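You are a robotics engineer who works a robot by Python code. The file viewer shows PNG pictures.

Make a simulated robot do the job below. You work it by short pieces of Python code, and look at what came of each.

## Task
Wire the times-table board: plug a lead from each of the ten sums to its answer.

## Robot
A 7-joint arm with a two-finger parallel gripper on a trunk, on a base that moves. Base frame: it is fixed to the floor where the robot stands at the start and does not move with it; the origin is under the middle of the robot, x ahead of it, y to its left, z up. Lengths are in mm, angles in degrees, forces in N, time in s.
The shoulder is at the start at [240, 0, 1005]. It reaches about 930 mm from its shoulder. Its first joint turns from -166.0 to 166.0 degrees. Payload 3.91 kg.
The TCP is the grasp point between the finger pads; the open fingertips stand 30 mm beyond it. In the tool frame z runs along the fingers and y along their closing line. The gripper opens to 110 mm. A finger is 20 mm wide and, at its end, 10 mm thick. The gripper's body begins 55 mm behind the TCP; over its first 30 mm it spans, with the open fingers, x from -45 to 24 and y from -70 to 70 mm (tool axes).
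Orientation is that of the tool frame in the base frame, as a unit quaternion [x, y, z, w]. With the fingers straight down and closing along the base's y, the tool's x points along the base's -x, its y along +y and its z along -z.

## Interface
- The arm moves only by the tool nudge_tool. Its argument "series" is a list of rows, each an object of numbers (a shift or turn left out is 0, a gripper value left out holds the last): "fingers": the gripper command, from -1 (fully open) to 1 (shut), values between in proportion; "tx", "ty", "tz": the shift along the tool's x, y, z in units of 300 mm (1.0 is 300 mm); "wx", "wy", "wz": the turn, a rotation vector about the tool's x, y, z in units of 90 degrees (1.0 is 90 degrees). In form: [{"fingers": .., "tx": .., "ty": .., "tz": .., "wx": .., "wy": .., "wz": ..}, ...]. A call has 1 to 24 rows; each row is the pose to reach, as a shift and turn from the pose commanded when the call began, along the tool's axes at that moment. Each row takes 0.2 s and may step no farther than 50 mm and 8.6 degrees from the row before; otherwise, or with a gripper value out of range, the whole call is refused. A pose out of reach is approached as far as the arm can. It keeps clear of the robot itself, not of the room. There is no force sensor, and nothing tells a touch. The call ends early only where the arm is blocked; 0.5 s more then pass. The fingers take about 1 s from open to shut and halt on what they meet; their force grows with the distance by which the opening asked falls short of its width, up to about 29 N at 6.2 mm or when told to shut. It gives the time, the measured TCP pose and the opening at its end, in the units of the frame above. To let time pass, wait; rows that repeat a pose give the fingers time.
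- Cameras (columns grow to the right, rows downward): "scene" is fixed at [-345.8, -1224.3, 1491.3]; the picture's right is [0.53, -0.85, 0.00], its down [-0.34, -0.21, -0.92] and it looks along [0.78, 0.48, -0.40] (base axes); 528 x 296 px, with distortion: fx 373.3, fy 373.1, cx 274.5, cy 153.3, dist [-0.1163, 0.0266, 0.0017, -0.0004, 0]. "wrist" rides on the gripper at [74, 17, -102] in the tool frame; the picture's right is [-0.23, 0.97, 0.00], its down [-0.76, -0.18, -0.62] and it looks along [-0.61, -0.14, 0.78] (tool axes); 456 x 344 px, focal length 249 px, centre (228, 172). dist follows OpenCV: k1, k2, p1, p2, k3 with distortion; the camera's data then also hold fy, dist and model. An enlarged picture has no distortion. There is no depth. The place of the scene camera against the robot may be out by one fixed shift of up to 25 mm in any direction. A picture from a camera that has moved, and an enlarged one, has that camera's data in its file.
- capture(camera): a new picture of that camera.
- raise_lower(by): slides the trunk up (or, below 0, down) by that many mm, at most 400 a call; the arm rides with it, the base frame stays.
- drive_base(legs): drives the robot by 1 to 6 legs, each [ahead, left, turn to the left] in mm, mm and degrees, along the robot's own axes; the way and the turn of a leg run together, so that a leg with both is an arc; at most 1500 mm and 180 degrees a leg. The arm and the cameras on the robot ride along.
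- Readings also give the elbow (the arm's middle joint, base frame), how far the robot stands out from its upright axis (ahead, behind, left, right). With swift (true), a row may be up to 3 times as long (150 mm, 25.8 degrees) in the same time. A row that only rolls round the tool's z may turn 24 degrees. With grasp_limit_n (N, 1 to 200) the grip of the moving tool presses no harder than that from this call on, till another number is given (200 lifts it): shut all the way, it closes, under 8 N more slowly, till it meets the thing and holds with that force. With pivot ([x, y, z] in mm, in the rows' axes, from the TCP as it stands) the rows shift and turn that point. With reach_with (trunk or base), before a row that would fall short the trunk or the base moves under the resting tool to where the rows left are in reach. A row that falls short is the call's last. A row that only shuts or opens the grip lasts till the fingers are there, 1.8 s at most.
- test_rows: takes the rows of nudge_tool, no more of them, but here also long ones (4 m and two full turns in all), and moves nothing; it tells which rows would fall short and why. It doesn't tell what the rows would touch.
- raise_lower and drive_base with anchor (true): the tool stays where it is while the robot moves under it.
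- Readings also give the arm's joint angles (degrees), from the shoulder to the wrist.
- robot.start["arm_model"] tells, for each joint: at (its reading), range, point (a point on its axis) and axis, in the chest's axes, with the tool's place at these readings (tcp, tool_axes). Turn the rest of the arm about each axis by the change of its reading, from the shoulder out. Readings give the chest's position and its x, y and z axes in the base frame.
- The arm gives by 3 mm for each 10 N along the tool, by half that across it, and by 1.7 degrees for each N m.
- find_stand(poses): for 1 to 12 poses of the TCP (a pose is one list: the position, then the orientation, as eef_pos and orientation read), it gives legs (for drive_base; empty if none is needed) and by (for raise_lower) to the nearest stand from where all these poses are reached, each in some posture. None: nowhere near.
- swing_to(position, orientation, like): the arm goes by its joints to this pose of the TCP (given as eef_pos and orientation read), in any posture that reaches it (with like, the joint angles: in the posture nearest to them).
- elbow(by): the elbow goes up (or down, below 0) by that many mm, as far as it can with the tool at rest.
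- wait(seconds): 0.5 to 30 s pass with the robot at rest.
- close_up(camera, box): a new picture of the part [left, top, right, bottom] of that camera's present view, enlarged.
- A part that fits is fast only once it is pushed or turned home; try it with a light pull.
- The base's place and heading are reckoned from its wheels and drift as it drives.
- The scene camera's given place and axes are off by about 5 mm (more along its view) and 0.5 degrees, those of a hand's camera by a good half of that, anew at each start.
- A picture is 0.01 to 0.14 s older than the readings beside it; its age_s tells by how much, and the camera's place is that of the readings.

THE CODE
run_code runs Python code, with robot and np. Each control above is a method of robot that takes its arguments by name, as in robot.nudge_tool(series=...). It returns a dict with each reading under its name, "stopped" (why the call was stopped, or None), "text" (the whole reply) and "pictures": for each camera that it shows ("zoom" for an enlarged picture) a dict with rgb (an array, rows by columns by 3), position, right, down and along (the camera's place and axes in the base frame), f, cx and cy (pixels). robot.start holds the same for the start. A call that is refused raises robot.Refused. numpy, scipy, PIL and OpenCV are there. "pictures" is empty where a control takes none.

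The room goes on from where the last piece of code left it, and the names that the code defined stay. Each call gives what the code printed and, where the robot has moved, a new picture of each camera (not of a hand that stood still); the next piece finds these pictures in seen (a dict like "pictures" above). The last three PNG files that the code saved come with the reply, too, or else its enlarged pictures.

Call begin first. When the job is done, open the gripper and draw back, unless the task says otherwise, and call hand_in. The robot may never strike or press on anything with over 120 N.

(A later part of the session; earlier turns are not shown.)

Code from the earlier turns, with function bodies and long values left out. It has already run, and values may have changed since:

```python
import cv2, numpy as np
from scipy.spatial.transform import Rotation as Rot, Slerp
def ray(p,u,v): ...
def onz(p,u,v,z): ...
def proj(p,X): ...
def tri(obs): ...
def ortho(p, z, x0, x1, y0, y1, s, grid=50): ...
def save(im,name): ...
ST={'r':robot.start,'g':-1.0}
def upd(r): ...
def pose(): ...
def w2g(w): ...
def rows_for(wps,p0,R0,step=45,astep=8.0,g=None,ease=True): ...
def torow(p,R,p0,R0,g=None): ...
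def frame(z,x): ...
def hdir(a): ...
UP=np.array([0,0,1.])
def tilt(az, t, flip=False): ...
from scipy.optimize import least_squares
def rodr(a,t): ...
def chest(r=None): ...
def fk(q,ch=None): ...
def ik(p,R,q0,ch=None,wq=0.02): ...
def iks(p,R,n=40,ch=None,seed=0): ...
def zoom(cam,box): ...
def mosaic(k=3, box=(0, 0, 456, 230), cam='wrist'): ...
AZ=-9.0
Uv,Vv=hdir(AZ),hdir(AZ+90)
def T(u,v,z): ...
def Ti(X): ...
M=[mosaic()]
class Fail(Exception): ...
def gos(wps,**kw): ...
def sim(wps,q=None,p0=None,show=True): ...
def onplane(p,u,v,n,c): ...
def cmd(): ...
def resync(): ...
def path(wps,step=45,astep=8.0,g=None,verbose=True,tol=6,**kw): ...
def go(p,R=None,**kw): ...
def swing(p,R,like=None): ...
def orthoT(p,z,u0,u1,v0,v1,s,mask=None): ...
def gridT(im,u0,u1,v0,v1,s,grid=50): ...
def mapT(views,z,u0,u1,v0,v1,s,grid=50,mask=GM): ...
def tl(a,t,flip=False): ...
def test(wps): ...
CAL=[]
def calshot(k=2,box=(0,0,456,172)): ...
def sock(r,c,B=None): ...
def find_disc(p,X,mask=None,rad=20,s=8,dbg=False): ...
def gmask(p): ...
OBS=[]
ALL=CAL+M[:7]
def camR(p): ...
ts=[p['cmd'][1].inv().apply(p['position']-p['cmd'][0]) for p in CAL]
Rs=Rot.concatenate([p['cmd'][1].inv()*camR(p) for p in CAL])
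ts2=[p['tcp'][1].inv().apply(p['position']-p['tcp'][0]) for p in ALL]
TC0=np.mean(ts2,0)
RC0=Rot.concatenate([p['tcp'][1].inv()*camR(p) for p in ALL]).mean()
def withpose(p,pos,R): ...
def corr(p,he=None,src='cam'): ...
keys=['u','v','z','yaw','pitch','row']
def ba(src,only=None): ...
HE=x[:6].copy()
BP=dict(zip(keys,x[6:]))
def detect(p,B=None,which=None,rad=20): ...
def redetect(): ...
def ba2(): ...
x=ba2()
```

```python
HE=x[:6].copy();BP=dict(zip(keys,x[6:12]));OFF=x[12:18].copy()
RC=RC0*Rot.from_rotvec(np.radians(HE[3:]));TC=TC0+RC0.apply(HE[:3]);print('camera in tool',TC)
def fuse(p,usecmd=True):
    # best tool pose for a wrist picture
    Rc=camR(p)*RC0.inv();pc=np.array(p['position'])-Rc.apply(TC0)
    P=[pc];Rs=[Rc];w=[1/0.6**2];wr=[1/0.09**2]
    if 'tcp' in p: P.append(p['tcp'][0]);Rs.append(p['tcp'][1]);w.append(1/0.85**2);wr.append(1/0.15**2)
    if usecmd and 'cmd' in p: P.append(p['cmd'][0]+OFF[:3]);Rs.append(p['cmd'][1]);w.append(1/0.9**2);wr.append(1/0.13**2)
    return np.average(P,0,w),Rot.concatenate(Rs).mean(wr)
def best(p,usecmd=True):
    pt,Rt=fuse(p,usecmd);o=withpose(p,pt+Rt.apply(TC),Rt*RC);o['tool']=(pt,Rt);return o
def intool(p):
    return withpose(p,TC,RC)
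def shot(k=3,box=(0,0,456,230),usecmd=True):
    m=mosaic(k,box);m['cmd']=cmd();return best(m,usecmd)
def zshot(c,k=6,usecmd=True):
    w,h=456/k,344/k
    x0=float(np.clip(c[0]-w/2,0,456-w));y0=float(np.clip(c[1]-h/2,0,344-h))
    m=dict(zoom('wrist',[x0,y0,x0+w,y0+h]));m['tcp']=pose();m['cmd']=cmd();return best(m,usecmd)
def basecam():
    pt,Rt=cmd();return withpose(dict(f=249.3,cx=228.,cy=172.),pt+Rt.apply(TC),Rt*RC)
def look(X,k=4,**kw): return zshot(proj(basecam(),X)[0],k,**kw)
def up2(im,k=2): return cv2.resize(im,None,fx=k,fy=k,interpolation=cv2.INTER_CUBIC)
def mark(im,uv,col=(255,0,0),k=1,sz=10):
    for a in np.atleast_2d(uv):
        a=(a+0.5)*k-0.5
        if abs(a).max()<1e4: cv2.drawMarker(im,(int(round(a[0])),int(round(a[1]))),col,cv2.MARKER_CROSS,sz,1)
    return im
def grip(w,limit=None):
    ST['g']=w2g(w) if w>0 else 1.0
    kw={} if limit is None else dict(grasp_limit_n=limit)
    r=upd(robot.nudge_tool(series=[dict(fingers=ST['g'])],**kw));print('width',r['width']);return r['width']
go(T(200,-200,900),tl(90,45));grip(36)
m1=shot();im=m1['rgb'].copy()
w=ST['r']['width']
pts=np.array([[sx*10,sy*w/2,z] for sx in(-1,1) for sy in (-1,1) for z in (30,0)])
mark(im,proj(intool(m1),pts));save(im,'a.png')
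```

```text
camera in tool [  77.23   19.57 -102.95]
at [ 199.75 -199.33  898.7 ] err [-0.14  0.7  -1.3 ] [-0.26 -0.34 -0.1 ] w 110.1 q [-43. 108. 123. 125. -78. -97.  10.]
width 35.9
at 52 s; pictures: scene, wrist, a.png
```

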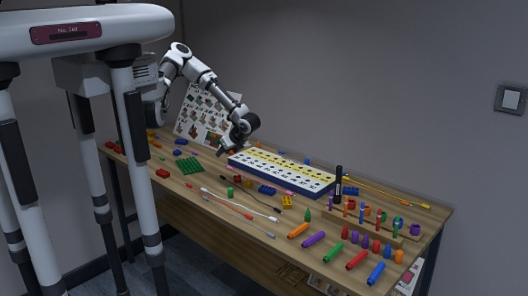

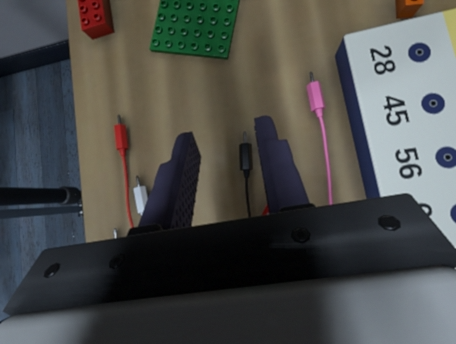

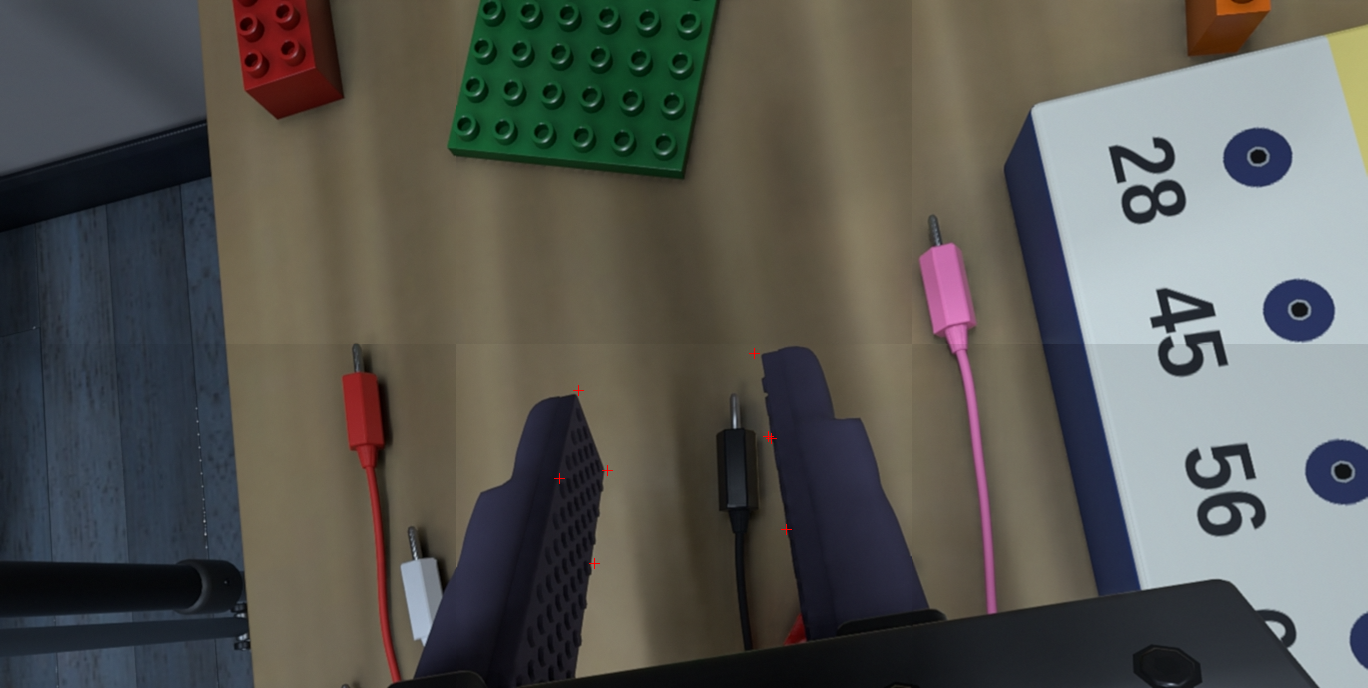

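```python
Xp=T(284,-122,766);PV=[]
for pos,R in [(T(284,-170,850),tl(90,45)),(T(284,-150,850),tl(90,5)),(T(260,-150,860),tl(140,30))]:
    go(pos,R);z=look(Xp,2.5);PV.append(z)
for z,n in zip(PV,'abc'): save(up2(z['rgb']),n+'.png')
```

```text
at [ 283.29 -170.    848.1 ] err [-0.7   0.11 -1.9 ] [-0.06 -0.02 -0.05] w 35.9 q [-39. 102. 129. 106. -73. -91.  21.]
at [ 284.83 -149.71  850.9 ] err [0.87 0.16 0.9 ] [-0.06 -0.17 -0.02] w 35.9 q [-63.  99. 115. 107. -88. -67.  48.]
at [ 260.54 -151.03  860.2 ] err [ 0.37 -1.1   0.2 ] [0.08 0.14 0.19] w 35.9 q [-49. 100. 120.  96. -99. -89.  -1.]
at 56 s; pictures: scene, wrist, a.png, b.png, c.png
```

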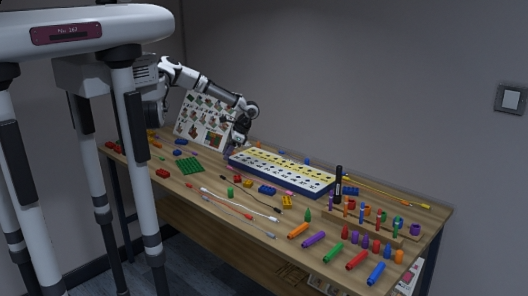

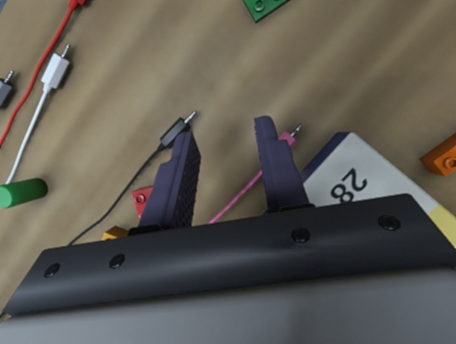

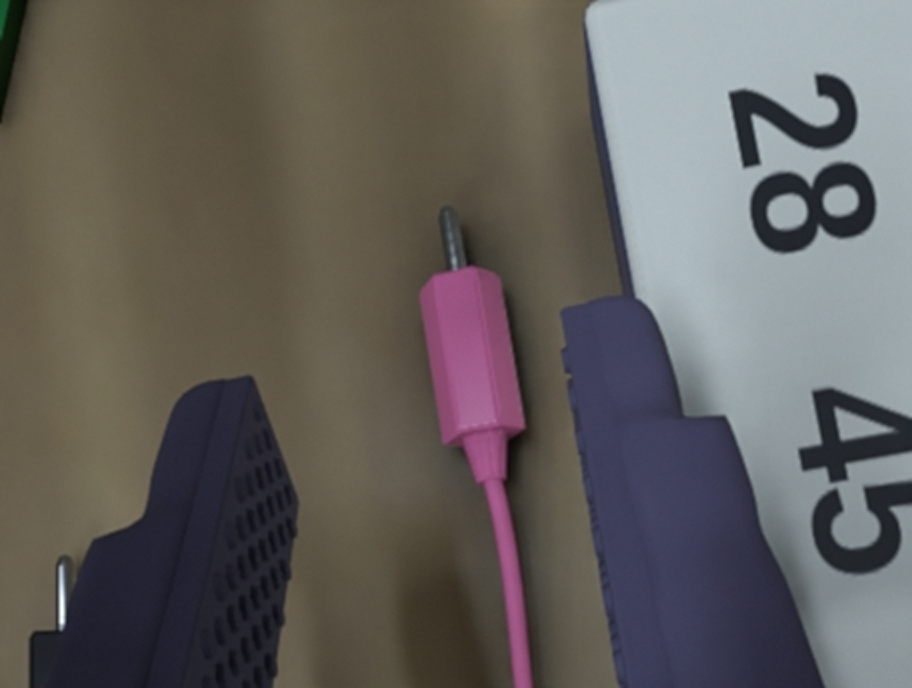

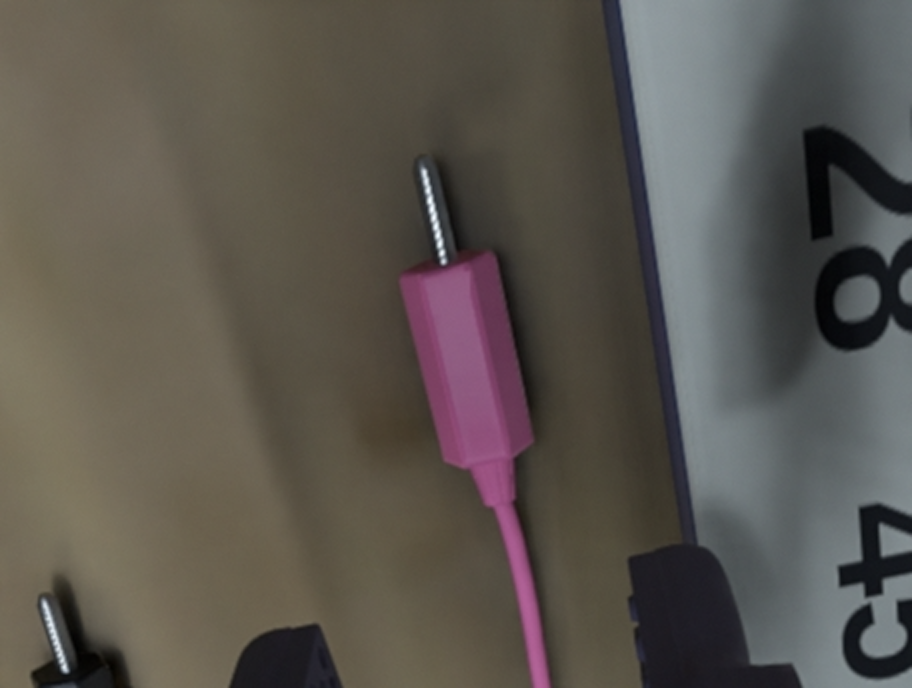

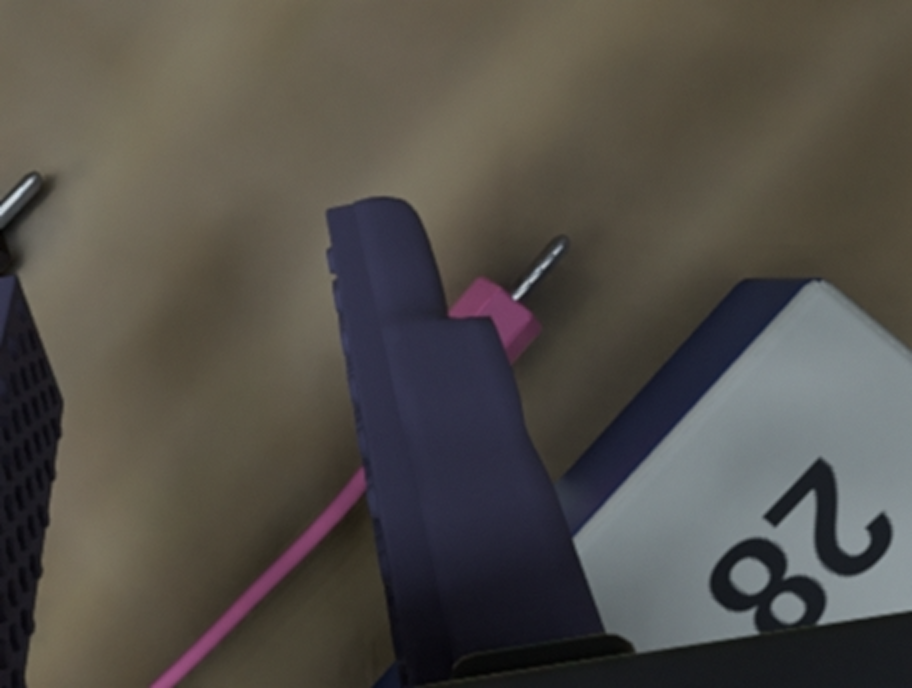

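```python
def h(a): return (np.array(a,float)+0.5)/2-0.5
def t3(l,ps=PV):
    X,e=tri([(ps[i],*h(uv)) for i,uv in l]);return Ti(X),e
print('tip',t3([(0,(447,206)),(1,(424,155)),(2,(566,237))]))
print('relief end',t3([(0,(493,481)),(1,(502,503))]))
print('FL',t3([(0,(419,292)),(1,(400,278))]))
print('FR',t3([(0,(500,277)),(1,(494,253)),(2,(543,327))]))
print('RL',t3([(0,(443,443)),(1,(444,461))]))
print('RR',t3([(0,(525,428)),(1,(534,441))]))
print('topRL',t3([(0,(457,431)),(1,(466,467))]))
print('topRR',t3([(0,(499,423)),(1,(513,457))]))
for i,uvs in [(0,[(447,206),(419,292),(500,277),(443,443),(525,428),(493,481)]),(1,[(424,155),(400,278),(494,253),(444,461),(534,441),(502,503)])]:
    print(np.array([Ti(onz(PV[i],*h(uv),766)) for uv in uvs]))
print('board foot',Ti(onplane(m1,1004,168,Vv,Ti(onz(m1,1033,107,BP['z']))[1])),Ti(onz(m1,1033,107,BP['z'])))
```

```text
tip (array([286.14, -97.17, 764.46]), [0.5, 0.81, 0.31])
relief end (array([ 285.9 , -147.55,  765.61]), [0.46, 0.46])
FL (array([ 278.86, -111.75,  765.25]), [0.62, 0.62])
FR (array([ 293.03, -111.49,  763.87]), [0.43, 0.53, 0.47])
RL (array([ 278.43, -139.15,  764.92]), [0.5, 0.5])
RR (array([ 292.88, -139.32,  764.69]), [0.51, 0.51])
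topRL (array([ 282.05, -139.02,  771.02]), [0.71, 0.71])
topRR (array([ 289.33, -139.11,  771.11]), [0.78, 0.78])
[[ 285.77  -97.71  766.  ]
 [ 278.33 -111.98  766.  ]
 [ 292.75 -112.45  766.  ]
 [ 278.06 -139.38  766.  ]
 [ 292.43 -139.62  766.  ]
 [ 285.47 -147.61  766.  ]]
[[ 287.07  -97.22  766.  ]
 [ 279.58 -111.63  766.  ]
 [ 293.59 -111.47  766.  ]
 [ 279.07 -138.83  766.  ]
 [ 293.46 -138.94  766.  ]
 [ 286.39 -147.41  766.  ]]
board foot [315.08 -84.85 761.55] [315.16 -84.85 795.38]
at 56 s; pictures: none, as the robot has not moved
```

```python
it=intool(m1)
for uv in [(762,354),(780,350),(810,350),(822,375),(833,418),(861,420),(882,495),(925,610),(940,615)]:
    print(uv,onplane(it,*uv,np.array([1.,0,0]),10),onplane(it,*uv,np.array([1.,0,0]),7))
for uv in [(577,395),(535,405),(513,478),(481,492),(455,570),(415,675),(390,685)]:
    print(uv,onplane(it,*uv,np.array([1.,0,0]),10))
print('body',[onplane(it,*uv,np.array([0,0,1.]),-55) for uv in [(1225,580),(700,660)]])
W1=intool(dict(seen['wrist']));print([onplane(W1,*uv,np.array([0,0,1.]),-55) for uv in [(408,194),(36,260)]])
Mb=[best(p) for p in M]
print('board corners',[Ti(onz(Mb[1],*uv,BP['z'])) for uv in [(301,101),(348,378),(1233,188)]],Ti(onz(Mb[0],1224,171,BP['z'])))
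```

```text
(762, 354) [10.   19.33 28.74] [ 7.   19.32 34.62]
(780, 350) [10.   22.83 28.81] [ 7.   22.97 34.69]
(810, 350) [10.   28.26 26.27] [ 7.   28.64 32.04]
(822, 375) [10.   29.03 16.09] [ 7.   29.45 21.4 ]
(833, 418) [10.   28.71  1.62] [ 7.   29.12  6.29]
(861, 420) [10.   32.82 -0.55] [ 7.   33.41  4.02]
(882, 495) [ 10.    32.1  -20.12] [  7.    32.66 -16.43]
(925, 610) [ 10.    32.45 -42.29] [  7.    33.03 -39.58]
(940, 615) [ 10.    33.86 -43.39] [  7.    34.5  -40.73]
(577, 395) [ 10.   -17.92  28.07]
(535, 405) [ 10.   -26.68  27.62]
(513, 478) [ 10.   -26.65   2.67]
(481, 492) [ 10.   -32.06   0.27]
(455, 570) [ 10.   -31.81 -19.53]
(415, 675) [ 10.   -32.31 -39.56]
(390, 685) [ 10.   -35.52 -40.6 ]
body [array([ 21.83,  55.66, -55.  ]), array([ 22.07,   8.25, -55.  ])]
[array([ 21.62,  55.59, -55.  ]), array([ 17.41, -62.07, -55.  ])]
board corners [array([480.93, -85.31, 795.38]), array([313.58, -83.33, 795.38]), array([ 309.06, -570.41,  795.38])] [ 478.11 -571.71  795.38]
at 56 s; pictures: none, as the robot has not moved
```

```python
from scipy.ndimage import map_coordinates, gaussian_filter
ZT=759.3;PL=dict(L=27.6,Rc=7.2,pin=14.3,rp=1.85,rel=8.3)
# plug frame: origin at the centre of the body's front face, z toward the pin tip, x through a hex corner
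def plug_samples(o,R,cam):
    c=R.inv().apply(cam-o);L,Rc,pin,rp=PL['L'],PL['Rc'],PL['pin'],PL['rp']
    an=np.radians(np.arange(6)*60);V=np.stack([Rc*np.cos(an),Rc*np.sin(an),0*an],1)
    fn=np.stack([np.cos(an+np.pi/6),np.sin(an+np.pi/6),0*an],1)
    vis=(fn@c)>Rc*0.866;fv=c[2]>0;rv=c[2]<-L
    S=[]
    def seg(a,b,n,w,tag):
        d=(b-a)/np.linalg.norm(b-a)
        for t in (np.arange(n)+0.7)/(n+0.4): S.append((a+(b-a)*t,d,w,tag))
    B=np.array([0,0,-L])
    for i in range(6):
        j=(i+1)%6
        if vis[i] or vis[i-1]: seg(V[i],V[i]+B,14,1.0 if vis[i]!=vis[i-1] else 0.35,0)
        if vis[i] or fv: seg(V[i],V[j],4,1.0 if vis[i]!=fv else 0.35,1)
        if vis[i] or rv: seg(V[i]+B,V[j]+B,4,1.0 if vis[i]!=rv else 0.35,2)
    n=np.cross([0,0,1.],c);n/=np.linalg.norm(n)
    for sg in(-1,1): seg(n*sg*rp+[0,0,0.5],n*sg*rp+[0,0,pin-4.5],9,1.0,3)
    tipc=np.array([0,0,pin-1.2]);view=(c-tipc)/np.linalg.norm(c-tipc);e=np.array([0,0,1.])-view*view[2];e/=np.linalg.norm(e)
    for a in np.radians([-50,-25,0,25,50]): S.append((tipc+1.2*(e*np.cos(a)+n*np.sin(a)),n*np.cos(a)-e*np.sin(a),1.5,4))
    P=np.array([s[0] for s in S]);D=np.array([s[1] for s in S]);W=np.array([s[2] for s in S]);G=np.array([s[3] for s in S])
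    # self occlusion: pin behind body, body edges behind pin or relief
    ts=np.linspace(0.3,25,50);dirs=c-P;dirs/=np.linalg.norm(dirs,axis=1)[:,None]
    Q=P[:,None]+dirs[:,None]*ts[None,:,None];rr=np.hypot(Q[...,0],Q[...,1])
    inb=((Q@fn.T).max(-1)<Rc*0.866+0.3)&(Q[...,2]<0.3)&(Q[...,2]>-L)
    keep=~((G>=3)&inb.any(1))
    Qb=P[:,None]-dirs[:,None]*ts[None,:,None];Qa=np.concatenate([Q,Qb],1);ra=np.hypot(Qa[...,0],Qa[...,1])
    keep&=~((G<3)&(((ra<rp+0.6)&(Qa[...,2]>0)&(Qa[...,2]<pin))|((ra<4.2)&(Qa[...,2]<-L)&(Qa[...,2]>-L-9))).any(1))
    return P[keep],D[keep],W[keep],G[keep]
def finger_occ(Pt,w):
    # Pt in tool frame; True where a finger (or the body) hides it
    d=TC-Pt;d/=np.linalg.norm(d,axis=1)[:,None]
    Q=Pt[:,None]+d[:,None]*np.arange(0,120,0.7)[None,:,None];x,y,z=Q[...,0],abs(Q[...,1]),Q[...,2]
    f=(abs(x)<10.7)&(z<30.7)&(z>-55)&(y>w/2-0.7)&(y<w/2+np.where(z>2,10.5,15))
    b=(z<-54)&(x<23)&(y<60)
    return (f|b).any(1)
def fit_plug(p,o,R,mode='hand',w=None,tool=None,rng=(1.6,1.0,0.6,0.4),prior=None,zs=None):
    # p: picture with camera in the same frame as o,R.  mode 'hand' (tool frame) or 'table'
    img=gaussian_filter(p['rgb'].astype(float),(0.8,0.8,0));cam=np.array(p['position']);w=ST['r']['width'] if w is None else w
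    o0,R0=o.copy(),R;x=np.zeros(6)
    def ps(x): return o0+x[:3],Rot.from_rotvec(np.radians(x[3:]))*R0 if mode=='table' else R0*Rot.from_rotvec(np.radians(x[3:]))
    sd=np.array(prior if prior is not None else ([5,5,0.3,0.5,0.5,8] if mode=='table' else [2.5,0.5,2.5,4,4,15]))
    for r_mm in rng:
        o,R=ps(x);P,D,W,G=plug_samples(o,R,cam)
        Xw=o+R.apply(P);Xt=Xw if mode=='hand' else tool[1].inv().apply(Xw-tool[0])
        uv=proj(p,Xw);k=~finger_occ(Xt,w)&(uv>4).all(1)&(uv[:,0]<img.shape[1]-4)&(uv[:,1]<img.shape[0]-4)
        P,D,W,G,uv,Xw=P[k],D[k],W[k],G[k],uv[k],Xw[k]
        t=proj(p,Xw+R.apply(D)*0.1)-uv;t/=np.linalg.norm(t,axis=1)[:,None];n=np.stack([-t[:,1],t[:,0]],1)
        ppm=p['f']/((o-cam)@p['along']);ss=np.arange(-r_mm*ppm-1,r_mm*ppm+1.01,0.25)
        prof=0
        for dt in(-1.5,0,1.5):
            q=uv[:,None]+n[:,None]*ss[None,:,None]+t[:,None]*dt
            prof=prof+np.stack([map_coordinates(img[...,c],[q[...,1],q[...,0]],order=1,mode='nearest') for c in range(3)],-1)/3
        g=np.linalg.norm(prof[:,6:]-prof[:,:-6],axis=-1);s2=ss[3:-3]
        g2=np.minimum(g,45+0.1*g)*np.exp(-0.5*(s2/(r_mm*ppm*0.9))**2)
        loc=np.zeros_like(g,bool);loc[:,1:-1]=(g[:,1:-1]>=g[:,2:])&(g[:,1:-1]>=g[:,:-2])
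        j=np.argmax(g2*loc,1);gm=g[np.arange(len(j)),j]*loc[np.arange(len(j)),j];tgt=uv+n*s2[j][:,None];Ww=W*np.clip(gm/8,0,1)
        def f(x):
            o,R=ps(x);e=((proj(p,o+R.apply(P))-tgt)*n).sum(1)/ppm/0.15
            e=np.sign(e)*np.sqrt(np.log1p(e*e))
            return np.r_[e*np.sqrt(Ww)*0.6,x/sd]
        x=least_squares(f,x).x
    o,R=ps(x);e=((proj(p,o+R.apply(P))-tgt)*n).sum(1)/ppm
    return dict(o=o,R=R,x=x,score=float((Ww*(abs(e)<0.2)).sum()/W.sum()),n=len(P),uv=proj(p,o+R.apply(P)),tgt=tgt,tip=o+R.apply([0,0,PL['pin']]),axis=R.apply([0,0,1.]))
def draw_fit(p,F,k=2):
    im=up2(p['rgb'],k)
    for a in F['uv']: cv2.circle(im,tuple(np.round((a+0.5)*k-0.5).astype(int).tolist()),1,(0,255,0),-1)
    return mark(im,proj(p,F['tip']),(255,255,0),k)
def lying(u,v,az,zs=None):
    # (u,v): pin tip
    a=hdir(AZ+az);zs=ZT if zs is None else zs
    return T(u,v,zs+6.24)-a*PL['pin'],frame(a,np.cross(UP,a))
def pickpose(o,a,zs,th=45,clear=1.2,s=18.5,yaw=0,side=0):
    az=np.degrees(np.arctan2(a[1],a[0]));a=hdir(az);R=tilt(az+yaw,th)
    Cn=o-a*s+np.cross(UP,a)*side;Cn[2]=zs+clear
    return Cn+R.apply([10,0,-30]),R
def locate(o,R,k=3.5,**kw):
    z=look(o-R.apply([0,0,8]),k);F=fit_plug(z,o,R,'table',tool=z['tool'],**kw);F['z']=z
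    a=F['axis'];print('plug tip',Ti(F['tip']),'az',round(np.degrees(np.arctan2(a[1],a[0]))-AZ,1),'x',F['x'],'score',round(F['score'],2),F['n']);return F
o,R=lying(286.1,-97.2,89.5)
for z in PV[:2]:
    F=fit_plug(z,o,R,'table',tool=z['tool'],prior=[5,5,3,2,2,8]);print(Ti(F['tip']),F['x'],F['score'])
pp,RR=pickpose(o,R.apply([0,0,1]),ZT,45,yaw=-3,side=1)
gos([(T(270,-160,880),tl(100,40)),(pp+UP*60,RR)]);grip(23);go(pp+UP*30,RR,step=20)
F=locate(o,R);save(draw_fit(F['z'],F),'a.png')
```

```text
[285.56 -97.71 766.17] [-0.59 -0.42  0.73 -0.45 -0.17  0.11] 0.8333333333333334
[286.68 -96.87 766.39] [ 0.61  0.24  0.85  0.02  0.12 -0.03] 0.7716485806158904
at [ 283.3  -144.48  848.6 ] err [-0.71 -0.27 -0.18] [ 0.01  0.09 -0.03] w 35.9 q [-42. 103. 129. 108. -69. -89.  25.]
width 23.0
at [ 284.78 -144.25  819.8 ] err [ 0.79 -0.27  1.02] [0.09 0.16 0.01] w 23.0 q [-41.  99. 130. 105. -66. -89.  24.]
plug tip [285.89 -96.31 765.66] az 89.1 x [-0.16  0.93  0.11  0.05 -0.06 -0.37] score 0.88 87
at 59 s; pictures: scene, wrist, a.png
```

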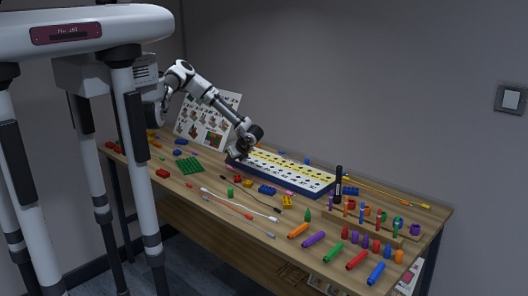

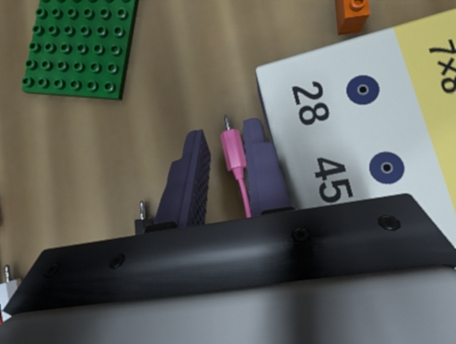

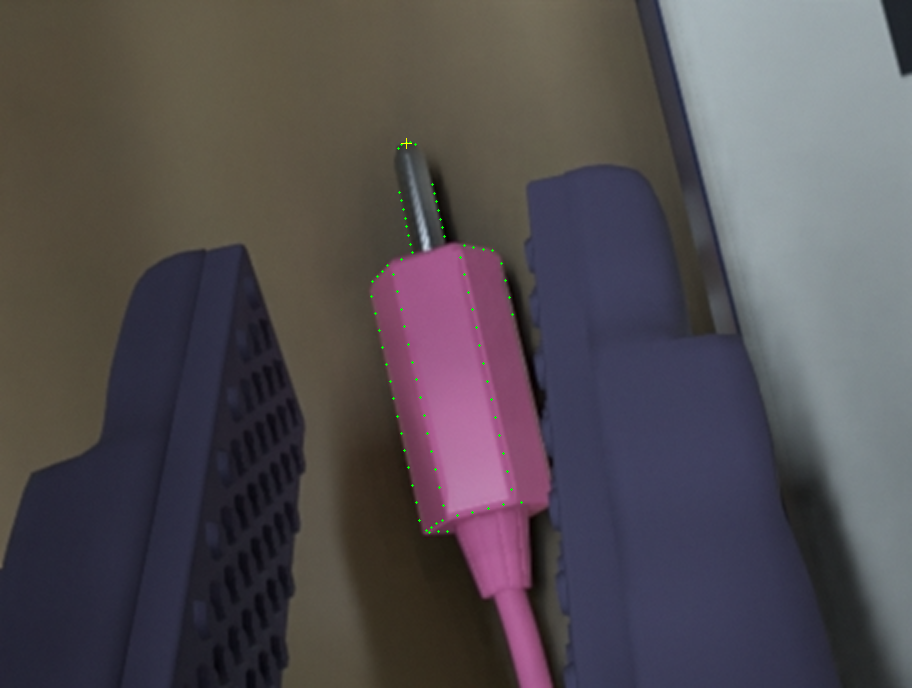

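```python
ZT=759.8;PL['rp']=1.75
pp,RR=pickpose(F['o'],F['axis'],ZT,45,yaw=-3,side=1,clear=1.2)
go(pp+UP*8,RR,step=12);go(pp,RR,step=4)
F1=locate(F['o'],F['R'],prior=[5,5,3,1,1,8]);save(draw_fit(F1['z'],F1),'a.png')
pt,Rt=F1['z']['tool'];print('in tool',Rt.inv().apply(F1['tip']-pt),Rt.inv().apply(F1['axis']),'low corner',Ti(pt+Rt.apply([-10,0,30])))
z=zoom('scene',[195,125,283,174]);save(up2(z['rgb']),'b.png')
```

```text
at [ 284.51 -143.18  798.1 ] err [ 1.06 -0.15  0.82] [-0.14  0.11  0.33] w 23.0 q [-42.  95. 130. 103. -63. -90.  24.]
at [ 283.08 -142.49  790.  ] err [-0.24  0.75  0.72] [-0.06  0.15  0.01] w 23.0 q [-42.  94. 131. 103. -62. -89.  24.]
plug tip [286.37 -96.04 766.98] az 89.5 x [ 0.6   0.18  1.39 -0.25  0.22  0.32] score 0.9 91
in tool [16.82  0.34 49.59] [ 0.7  -0.06  0.71] low corner [ 283.77 -128.75  761.91]
at 61 s; pictures: scene, wrist, a.png, b.png
```

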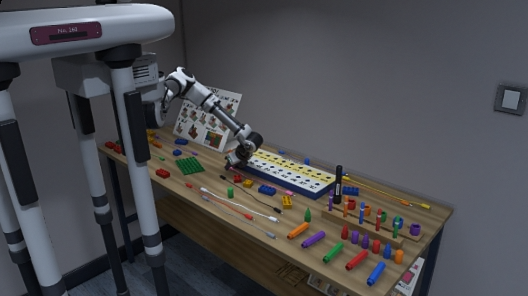

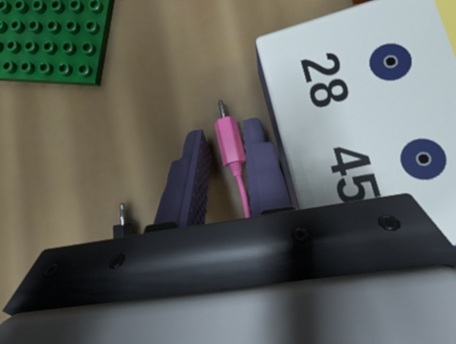

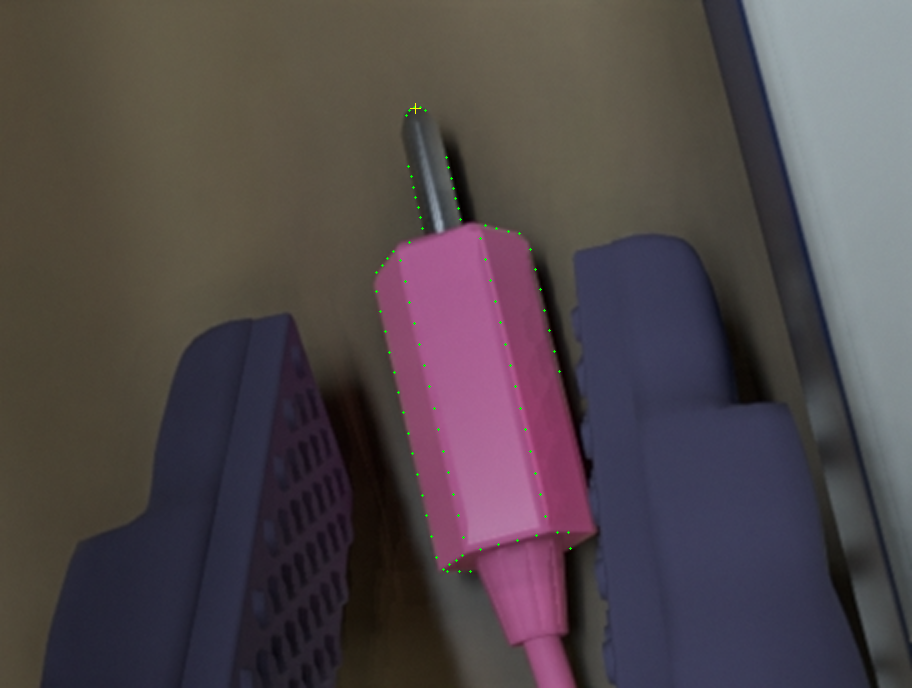

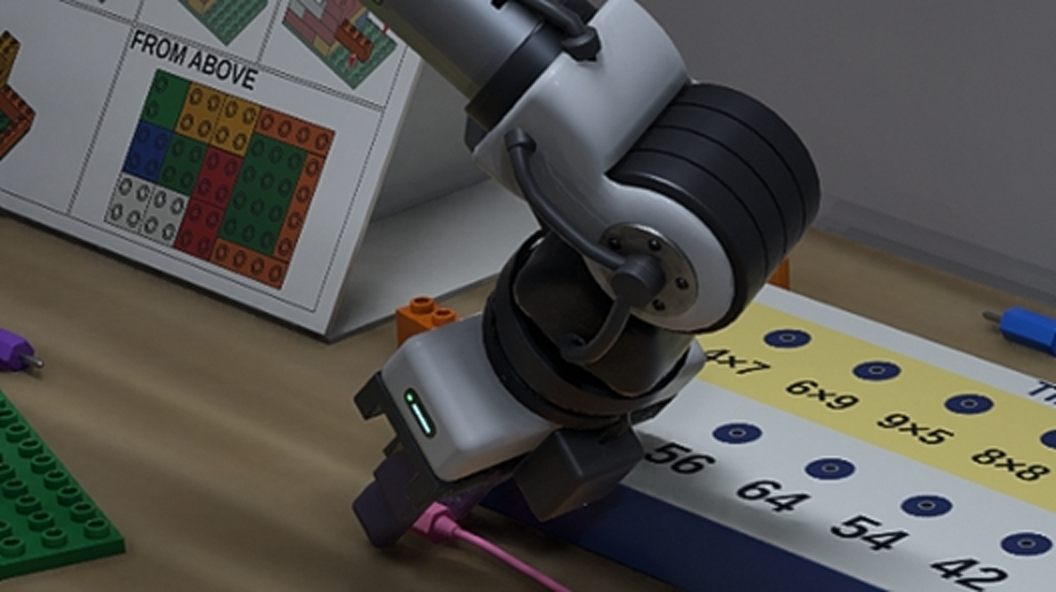

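```python
SC_pick=(z,F1['z']['tool'])
H0=(Rt.inv().apply(F1['o']-pt),Rt.inv()*F1['R'])
grip(0)
go(cmd()[0]+UP*25,step=10)
def inhand(o,R,rolls=(0,30),k=4,show='a.png',prior=None):
    z=zshot(proj(intool(basecam()),o+R.apply([0,0,-4]))[0],k);it=intool(z);bestF=None
    o=o.copy()
    for ro in rolls:
        F=fit_plug(it,o,R*Rot.from_rotvec([0,0,np.radians(ro)]),'hand',prior=prior)
        if bestF is None or F['score']>bestF['score']: bestF=F;bestF['roll0']=ro
    F=bestF;F['z']=z;a=F['axis'];xx=F['R'].apply([1,0,0])
    print('hand: tip',F['tip'],'pitch',round(np.degrees(np.arctan2(a[0],a[2])),1),'side',round(np.degrees(np.arcsin(a[1])),1),'roll0',F['roll0'],'x',F['x'],'score',round(F['score'],2),F['n'])
    if show: save(draw_fit(it,F),show)
    return F
def nominal_hand(th,s=18.5,clear=1.2):
    o,R=lying(0,0,0);pp,RR=pickpose(o,R.apply([0,0,1]),ZT,th,clear,s);return RR.inv().apply(o-pp),RR.inv()*R
H=inhand(*nominal_hand(45))
```

```text
width 13.1
at [ 283.11 -143.3   815.6 ] err [-0.34 -0.05  1.32] [ 0.04  0.16 -0.25] w 13.1 q [-43.  97. 129. 105. -64. -90.  25.]
hand: tip [16.87  0.1  49.83] pitch 45.0 side -0.4 roll0 0 x [ 0.12  0.2   0.2   0.02  0.39 -0.4 ] score 0.91 62
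at 63 s; pictures: scene, wrist, a.png
```

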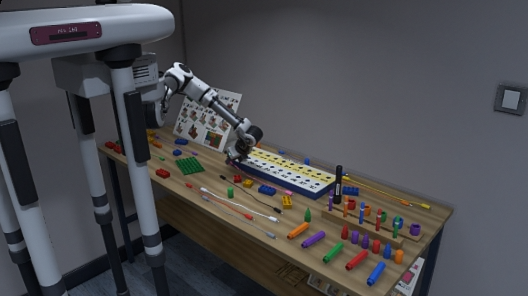

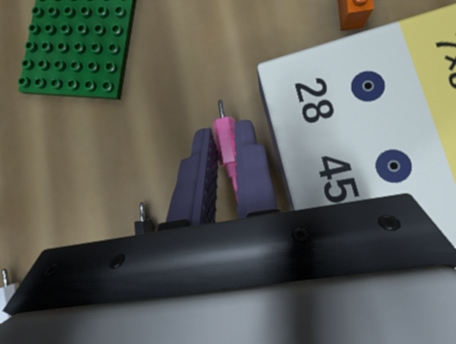

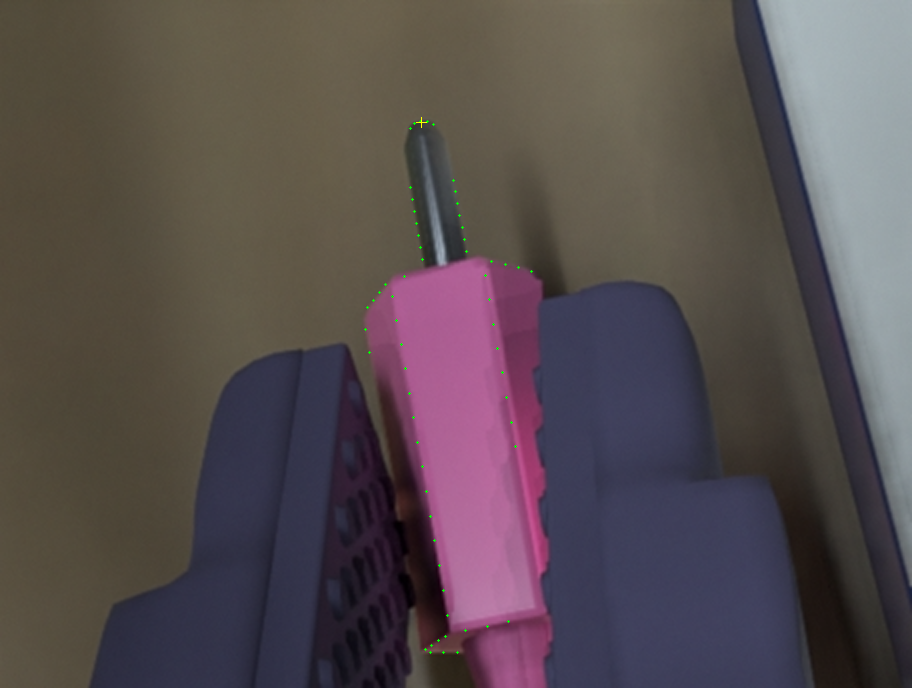

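```python
def lift_arc(p0,far,R0,R1,Ltot=300,top=1130,n=5):
    # TCP way from p0 to above 'far' (rear of the far plug) along a circle
    d=p0-far;d[2]=0;r0=np.linalg.norm(d);d/=r0;out=[];sl=Slerp([0,1],Rot.concatenate([R0,R1]))
    for i in range(1,n+1):
        t=i/n;a=t*np.pi/2
        p=far+d*r0*np.cos(a)*(1-0.15*np.sin(2*a));p[2]=p0[2]+(top-p0[2])*np.sin(a)*(1-0.1*np.sin(2*a))
        out.append((p,sl(t)))
    return out
w=lift_arc(cmd()[0],T(281,-440,765),cmd()[1],tl(90,0),top=1090)
print([Ti(a[0]).round() for a in w]);sim(w);test(w)
gos(w[:3],step=30)
z=zoom('scene',[180,70,356,219]);save(up2(z['rgb']),'a.png')
```

```text
[array([ 283., -183.,  894.]), array([ 283., -234.,  961.]), array([ 282., -290., 1016.]), array([ 282., -356., 1061.]), array([ 281., -440., 1090.])]
sim err 0.0 margin 16 [ -36.  107.   85.  105. -108.  -90.   21.] elbow [ 123. -115. 1281.]
5 every row is in reach
at [ 281.77 -292.75 1016.3 ] err [-0.81 -2.22  0.17] [ 0.09 -0.03  0.04] w 13.1 q [-47. 108.  96. 112. -96. -94.  29.]
at 66 s; pictures: scene, wrist, a.png
```

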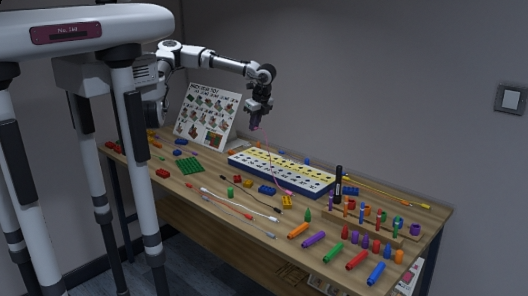

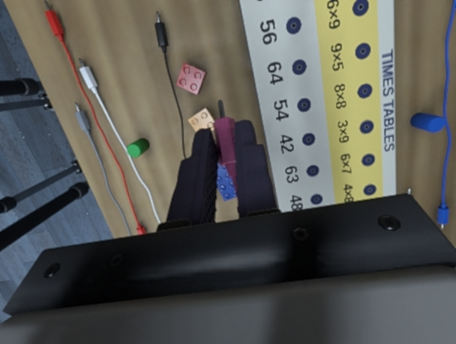

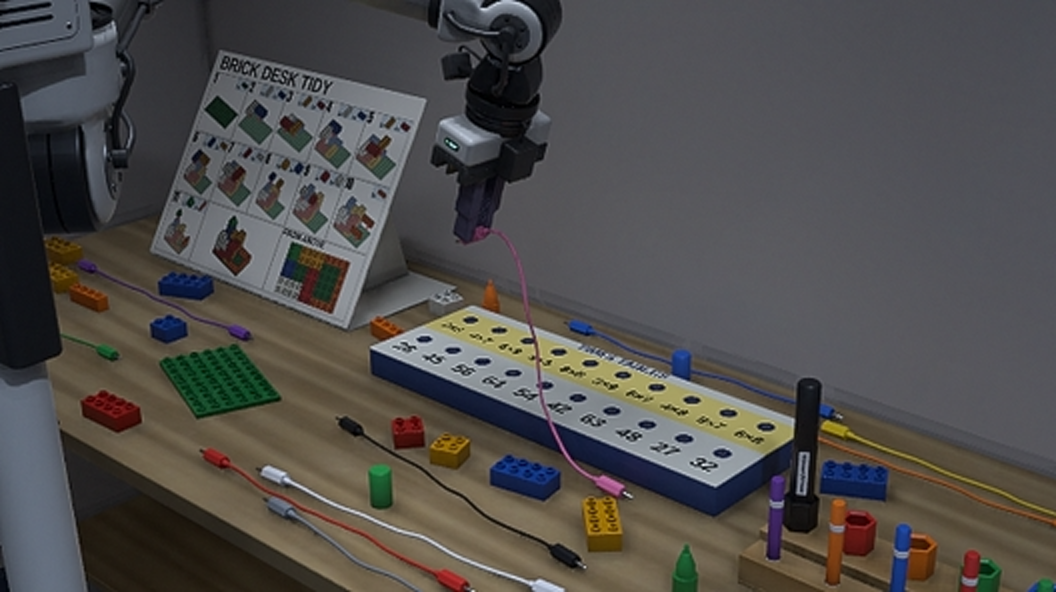

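```python
gos(w[3:]+[(T(283,-420,1160),tl(90,0))],step=20)
z=zoom('scene',[200,40,420,220]);save(up2(z['rgb']),'a.png')
upd(robot.wait(seconds=2))
z=zoom('scene',[200,40,420,220]);save(up2(z['rgb']),'b.png')
```

```text
at [ 283.32 -420.78 1160.6 ] err [ 0.19 -0.82  0.6 ] [-0.09 -0.07 -0.08] w 13.1 q [ -38.  112.   78.  101. -114.  -96.   24.]
at 72 s; pictures: scene, wrist, a.png, b.png
```

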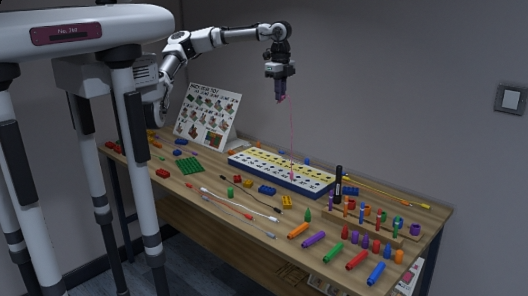

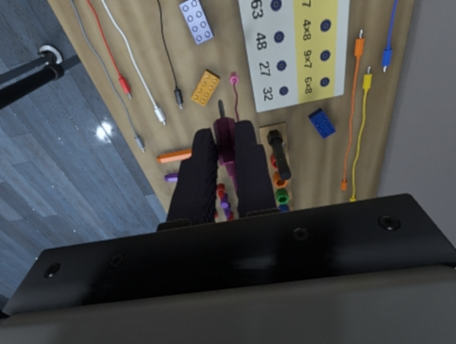

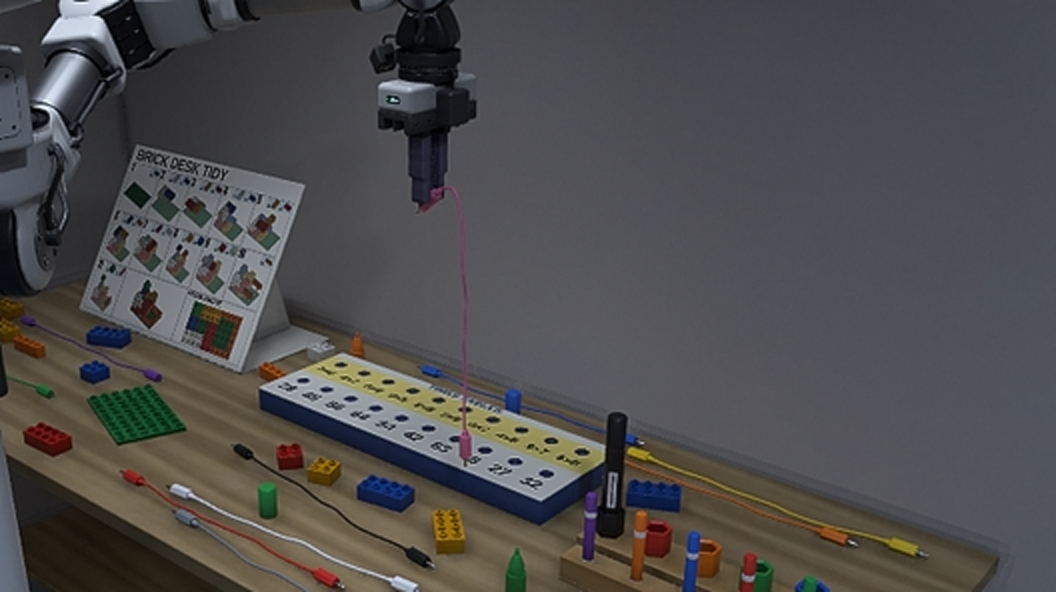

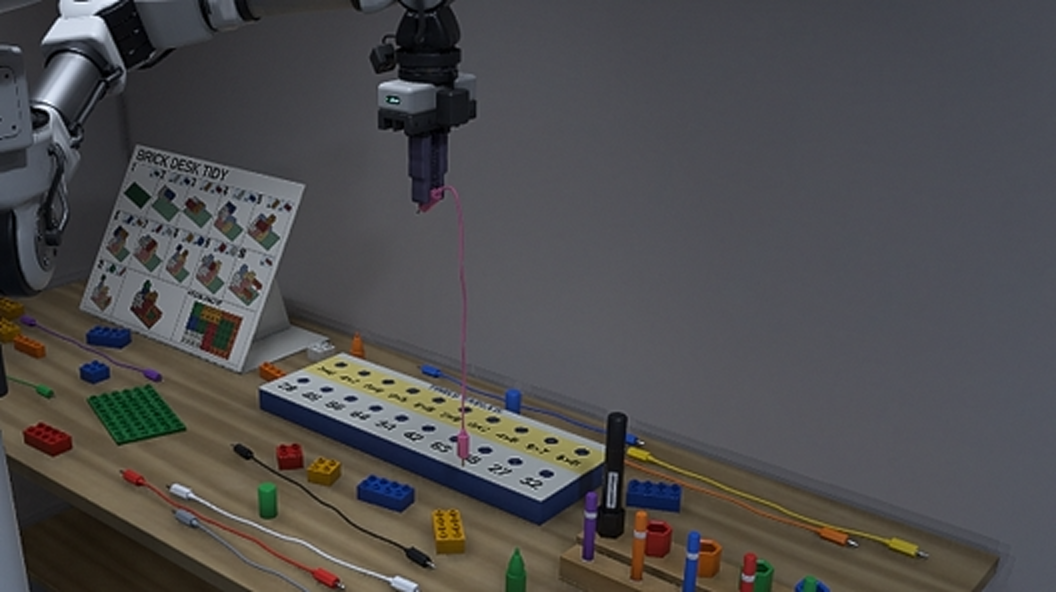

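```python
SCO=np.zeros(6)
def scorr(p,x=None):
    x=SCO if x is None else x
    return withpose(p,np.array(p['position'])+x[:3],Rot.from_rotvec(np.radians(x[3:]))*camR(p))
zs_=[zoom('scene',b) for b in ([222,135,310,184.3],[262,152,350,201.3])]
# coarse start from two hand-read sockets (first zoom pictures): sum 0 and answer 9
zz=zoom('scene',[210,130,350,210])
man=[(sock(0,0),(165,75)),(sock(1,9),(401,200)),(sock(1,0),(121,93)),(sock(0,9),(435,175))]
def fs(x,obs): return np.r_[np.concatenate([(proj(scorr(p,x),X)[0]-uv)/s for p,X,uv,s in obs]),x[:3]/15,x[3:]/0.5]
SCO=least_squares(fs,SCO,args=([(zz,X,np.array(uv),1.) for X,uv in man],)).x;print(SCO)
obs=[]
for p in zs_:
    for r_,c_,uv,X in detect(scorr(p)): obs.append((p,sock(r_,c_),uv,0.3))
zt=zoom('scene',[250,75,338,124.3]);pt,Rt=cmd()
s=least_squares(fs,SCO,args=(obs,));SCO=s.x;print(len(obs),SCO,s.fun.std())
im=up2(zt['rgb']);mark(im,proj(scorr(zt),pt+Rt.apply(H['tip'])),(255,255,0),2);save(im,'a.png')
zb=scorr(z);print('free tip',Ti(onplane(zb,*h((465,466)),Uv,283+552.8)),'loop top',Ti(onplane(zb,*h((448,187)),Uv,283+552.8)),'cable',Ti(onplane(zb,*h((464,300)),Uv,283+552.8)))
zt2=zoom('scene',[240,35,328,84.3]);im=up2(zt2['rgb'])
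mark(im,proj(scorr(zt2),pt+Rt.apply([[sx,sy,zz_] for sx in(-45,-22,22) for sy in(-58,0,58) for zz_ in(-55,)])),(255,255,0),2);save(im,'b.png')
```

```text
[-16.28   8.12   7.52  -0.03   0.05  -0.14]
26 [  3.09   8.14 -11.29   0.3   -0.16   0.24] 0.3048279497325123
free tip [ 283.   -479.86  819.65] loop top [ 283.   -449.64 1150.54] cable [ 283.   -474.31 1026.23]
at 72 s; pictures: a.png, b.png
```

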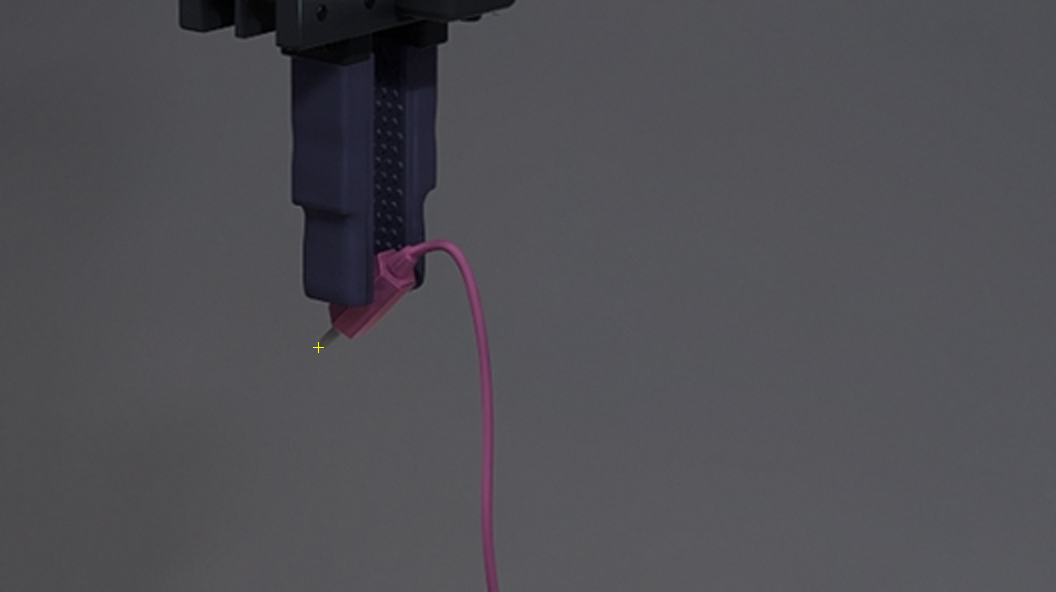

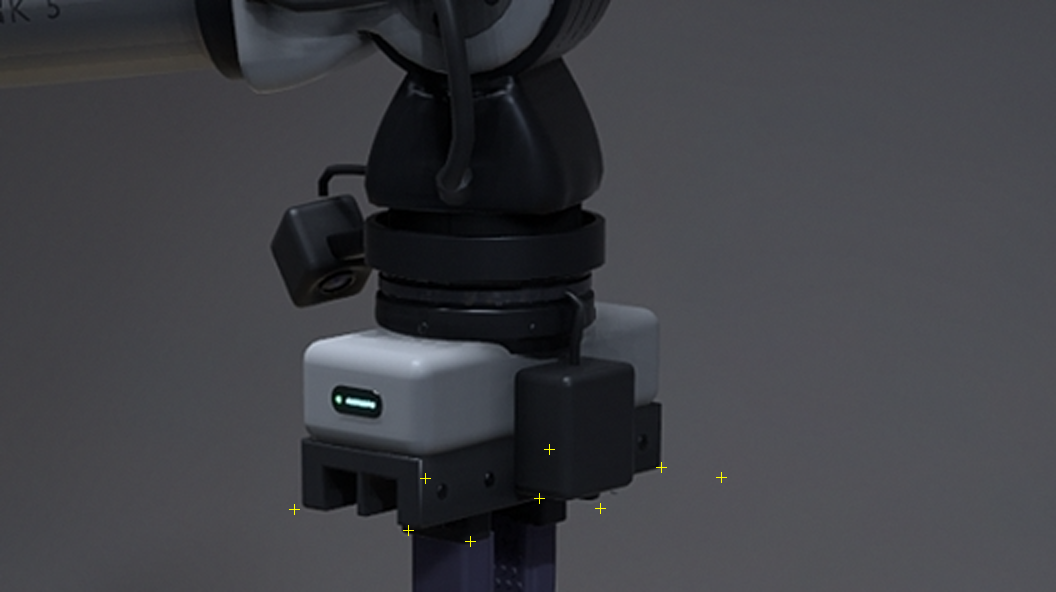

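```python
SUMS=['7x8','4x7','6x9','9x5','8x8','3x9','6x7','4x8','9x7','6x8'];ANS=[28,45,56,64,54,42,63,48,27,32]
PAIR={c:ANS.index(eval(s.replace('x','*'))) for c,s in enumerate(SUMS)};print(PAIR)
def insR(H,az):
    a=H['axis'];R=tl(az,np.degrees(np.arctan2(a[0],a[2])),True)
    cur=R.apply(a);ax=np.cross(cur,-UP);n=np.linalg.norm(ax)
    return (Rot.from_rotvec(ax/n*np.arcsin(n)) if n>1e-9 else Rot.identity())*R
def tcp_for(H,R,X): return np.array(X)-R.apply(H['tip'])
def sv(name='b.png',box=(200,40,420,220)):
    z=zoom('scene',box);save(up2(z['rgb']),name);return scorr(z)
RI=insR(H,0);print(RI.apply(H['axis']))
w=[(T(330,-300,1175),tl(135,0)),(T(335,-185,1165),RI)]
sim(w);test(w)
gos(w,step=25,astep=6);upd(robot.wait(seconds=1.5));zb=sv('a.png',(180,30,400,200))
```

```text
{0: 2, 1: 0, 2: 4, 3: 1, 4: 3, 5: 8, 6: 5, 7: 9, 8: 6, 9: 7}
[-0.  0. -1.]
sim err 0.0 margin 8 [-81. 108.  76. 123. -78. -61. -53.] elbow [ -91.   41. 1289.]
3 every row is in reach
at [ 335.75 -186.09 1164.4 ] err [ 0.57 -1.2  -0.6 ] [-0.1  -0.15  0.19] w 13.1 q [-79. 100.  72. 123. -74. -69. -51.]
at 79 s; pictures: scene, wrist, a.png
```

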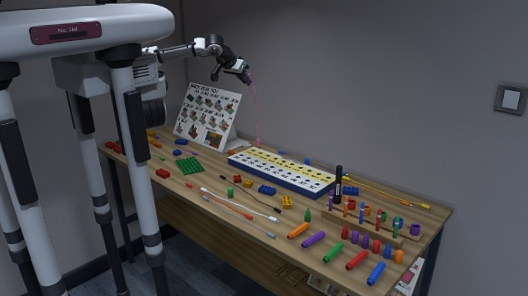

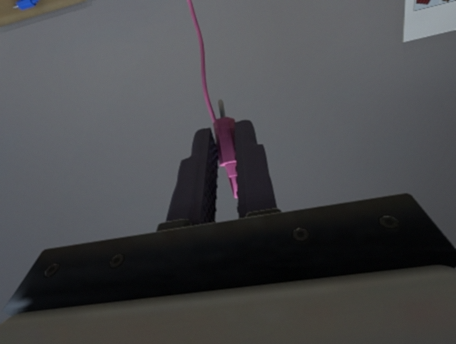

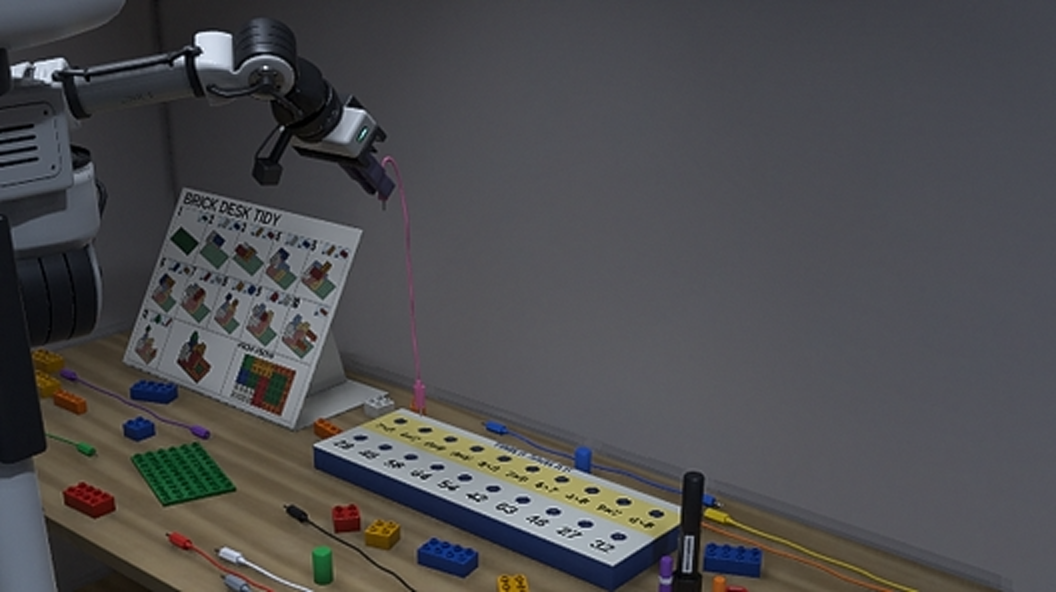

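```python
Wc=best(dict(seen['wrist']))
o_,d_=ray(Wc,190,0);o2,d2=ray(Wc,209,95)
print([Ti(onplane(Wc,190,0,Uv,uu+552.8)) for uu in (370,390,410)])
for vv in(-170,-185,-200): print(Ti(onplane(zb,*h((422,412)),Vv,vv)),Ti(onplane(zb,*h((409,250)),Vv,vv)))
```

```text
[array([ 370.  , -196.33, 1034.76]), array([ 390.  , -200.01, 1016.31]), array([ 410.  , -203.69,  997.87])]
[ 433.88 -170.    828.46] [ 416.29 -170.   1054.65]
[ 418.19 -185.    837.47] [ 400.84 -185.   1060.53]
[ 402.49 -200.    846.48] [ 385.39 -200.   1066.41]
at 79 s; pictures: none, as the robot has not moved
```

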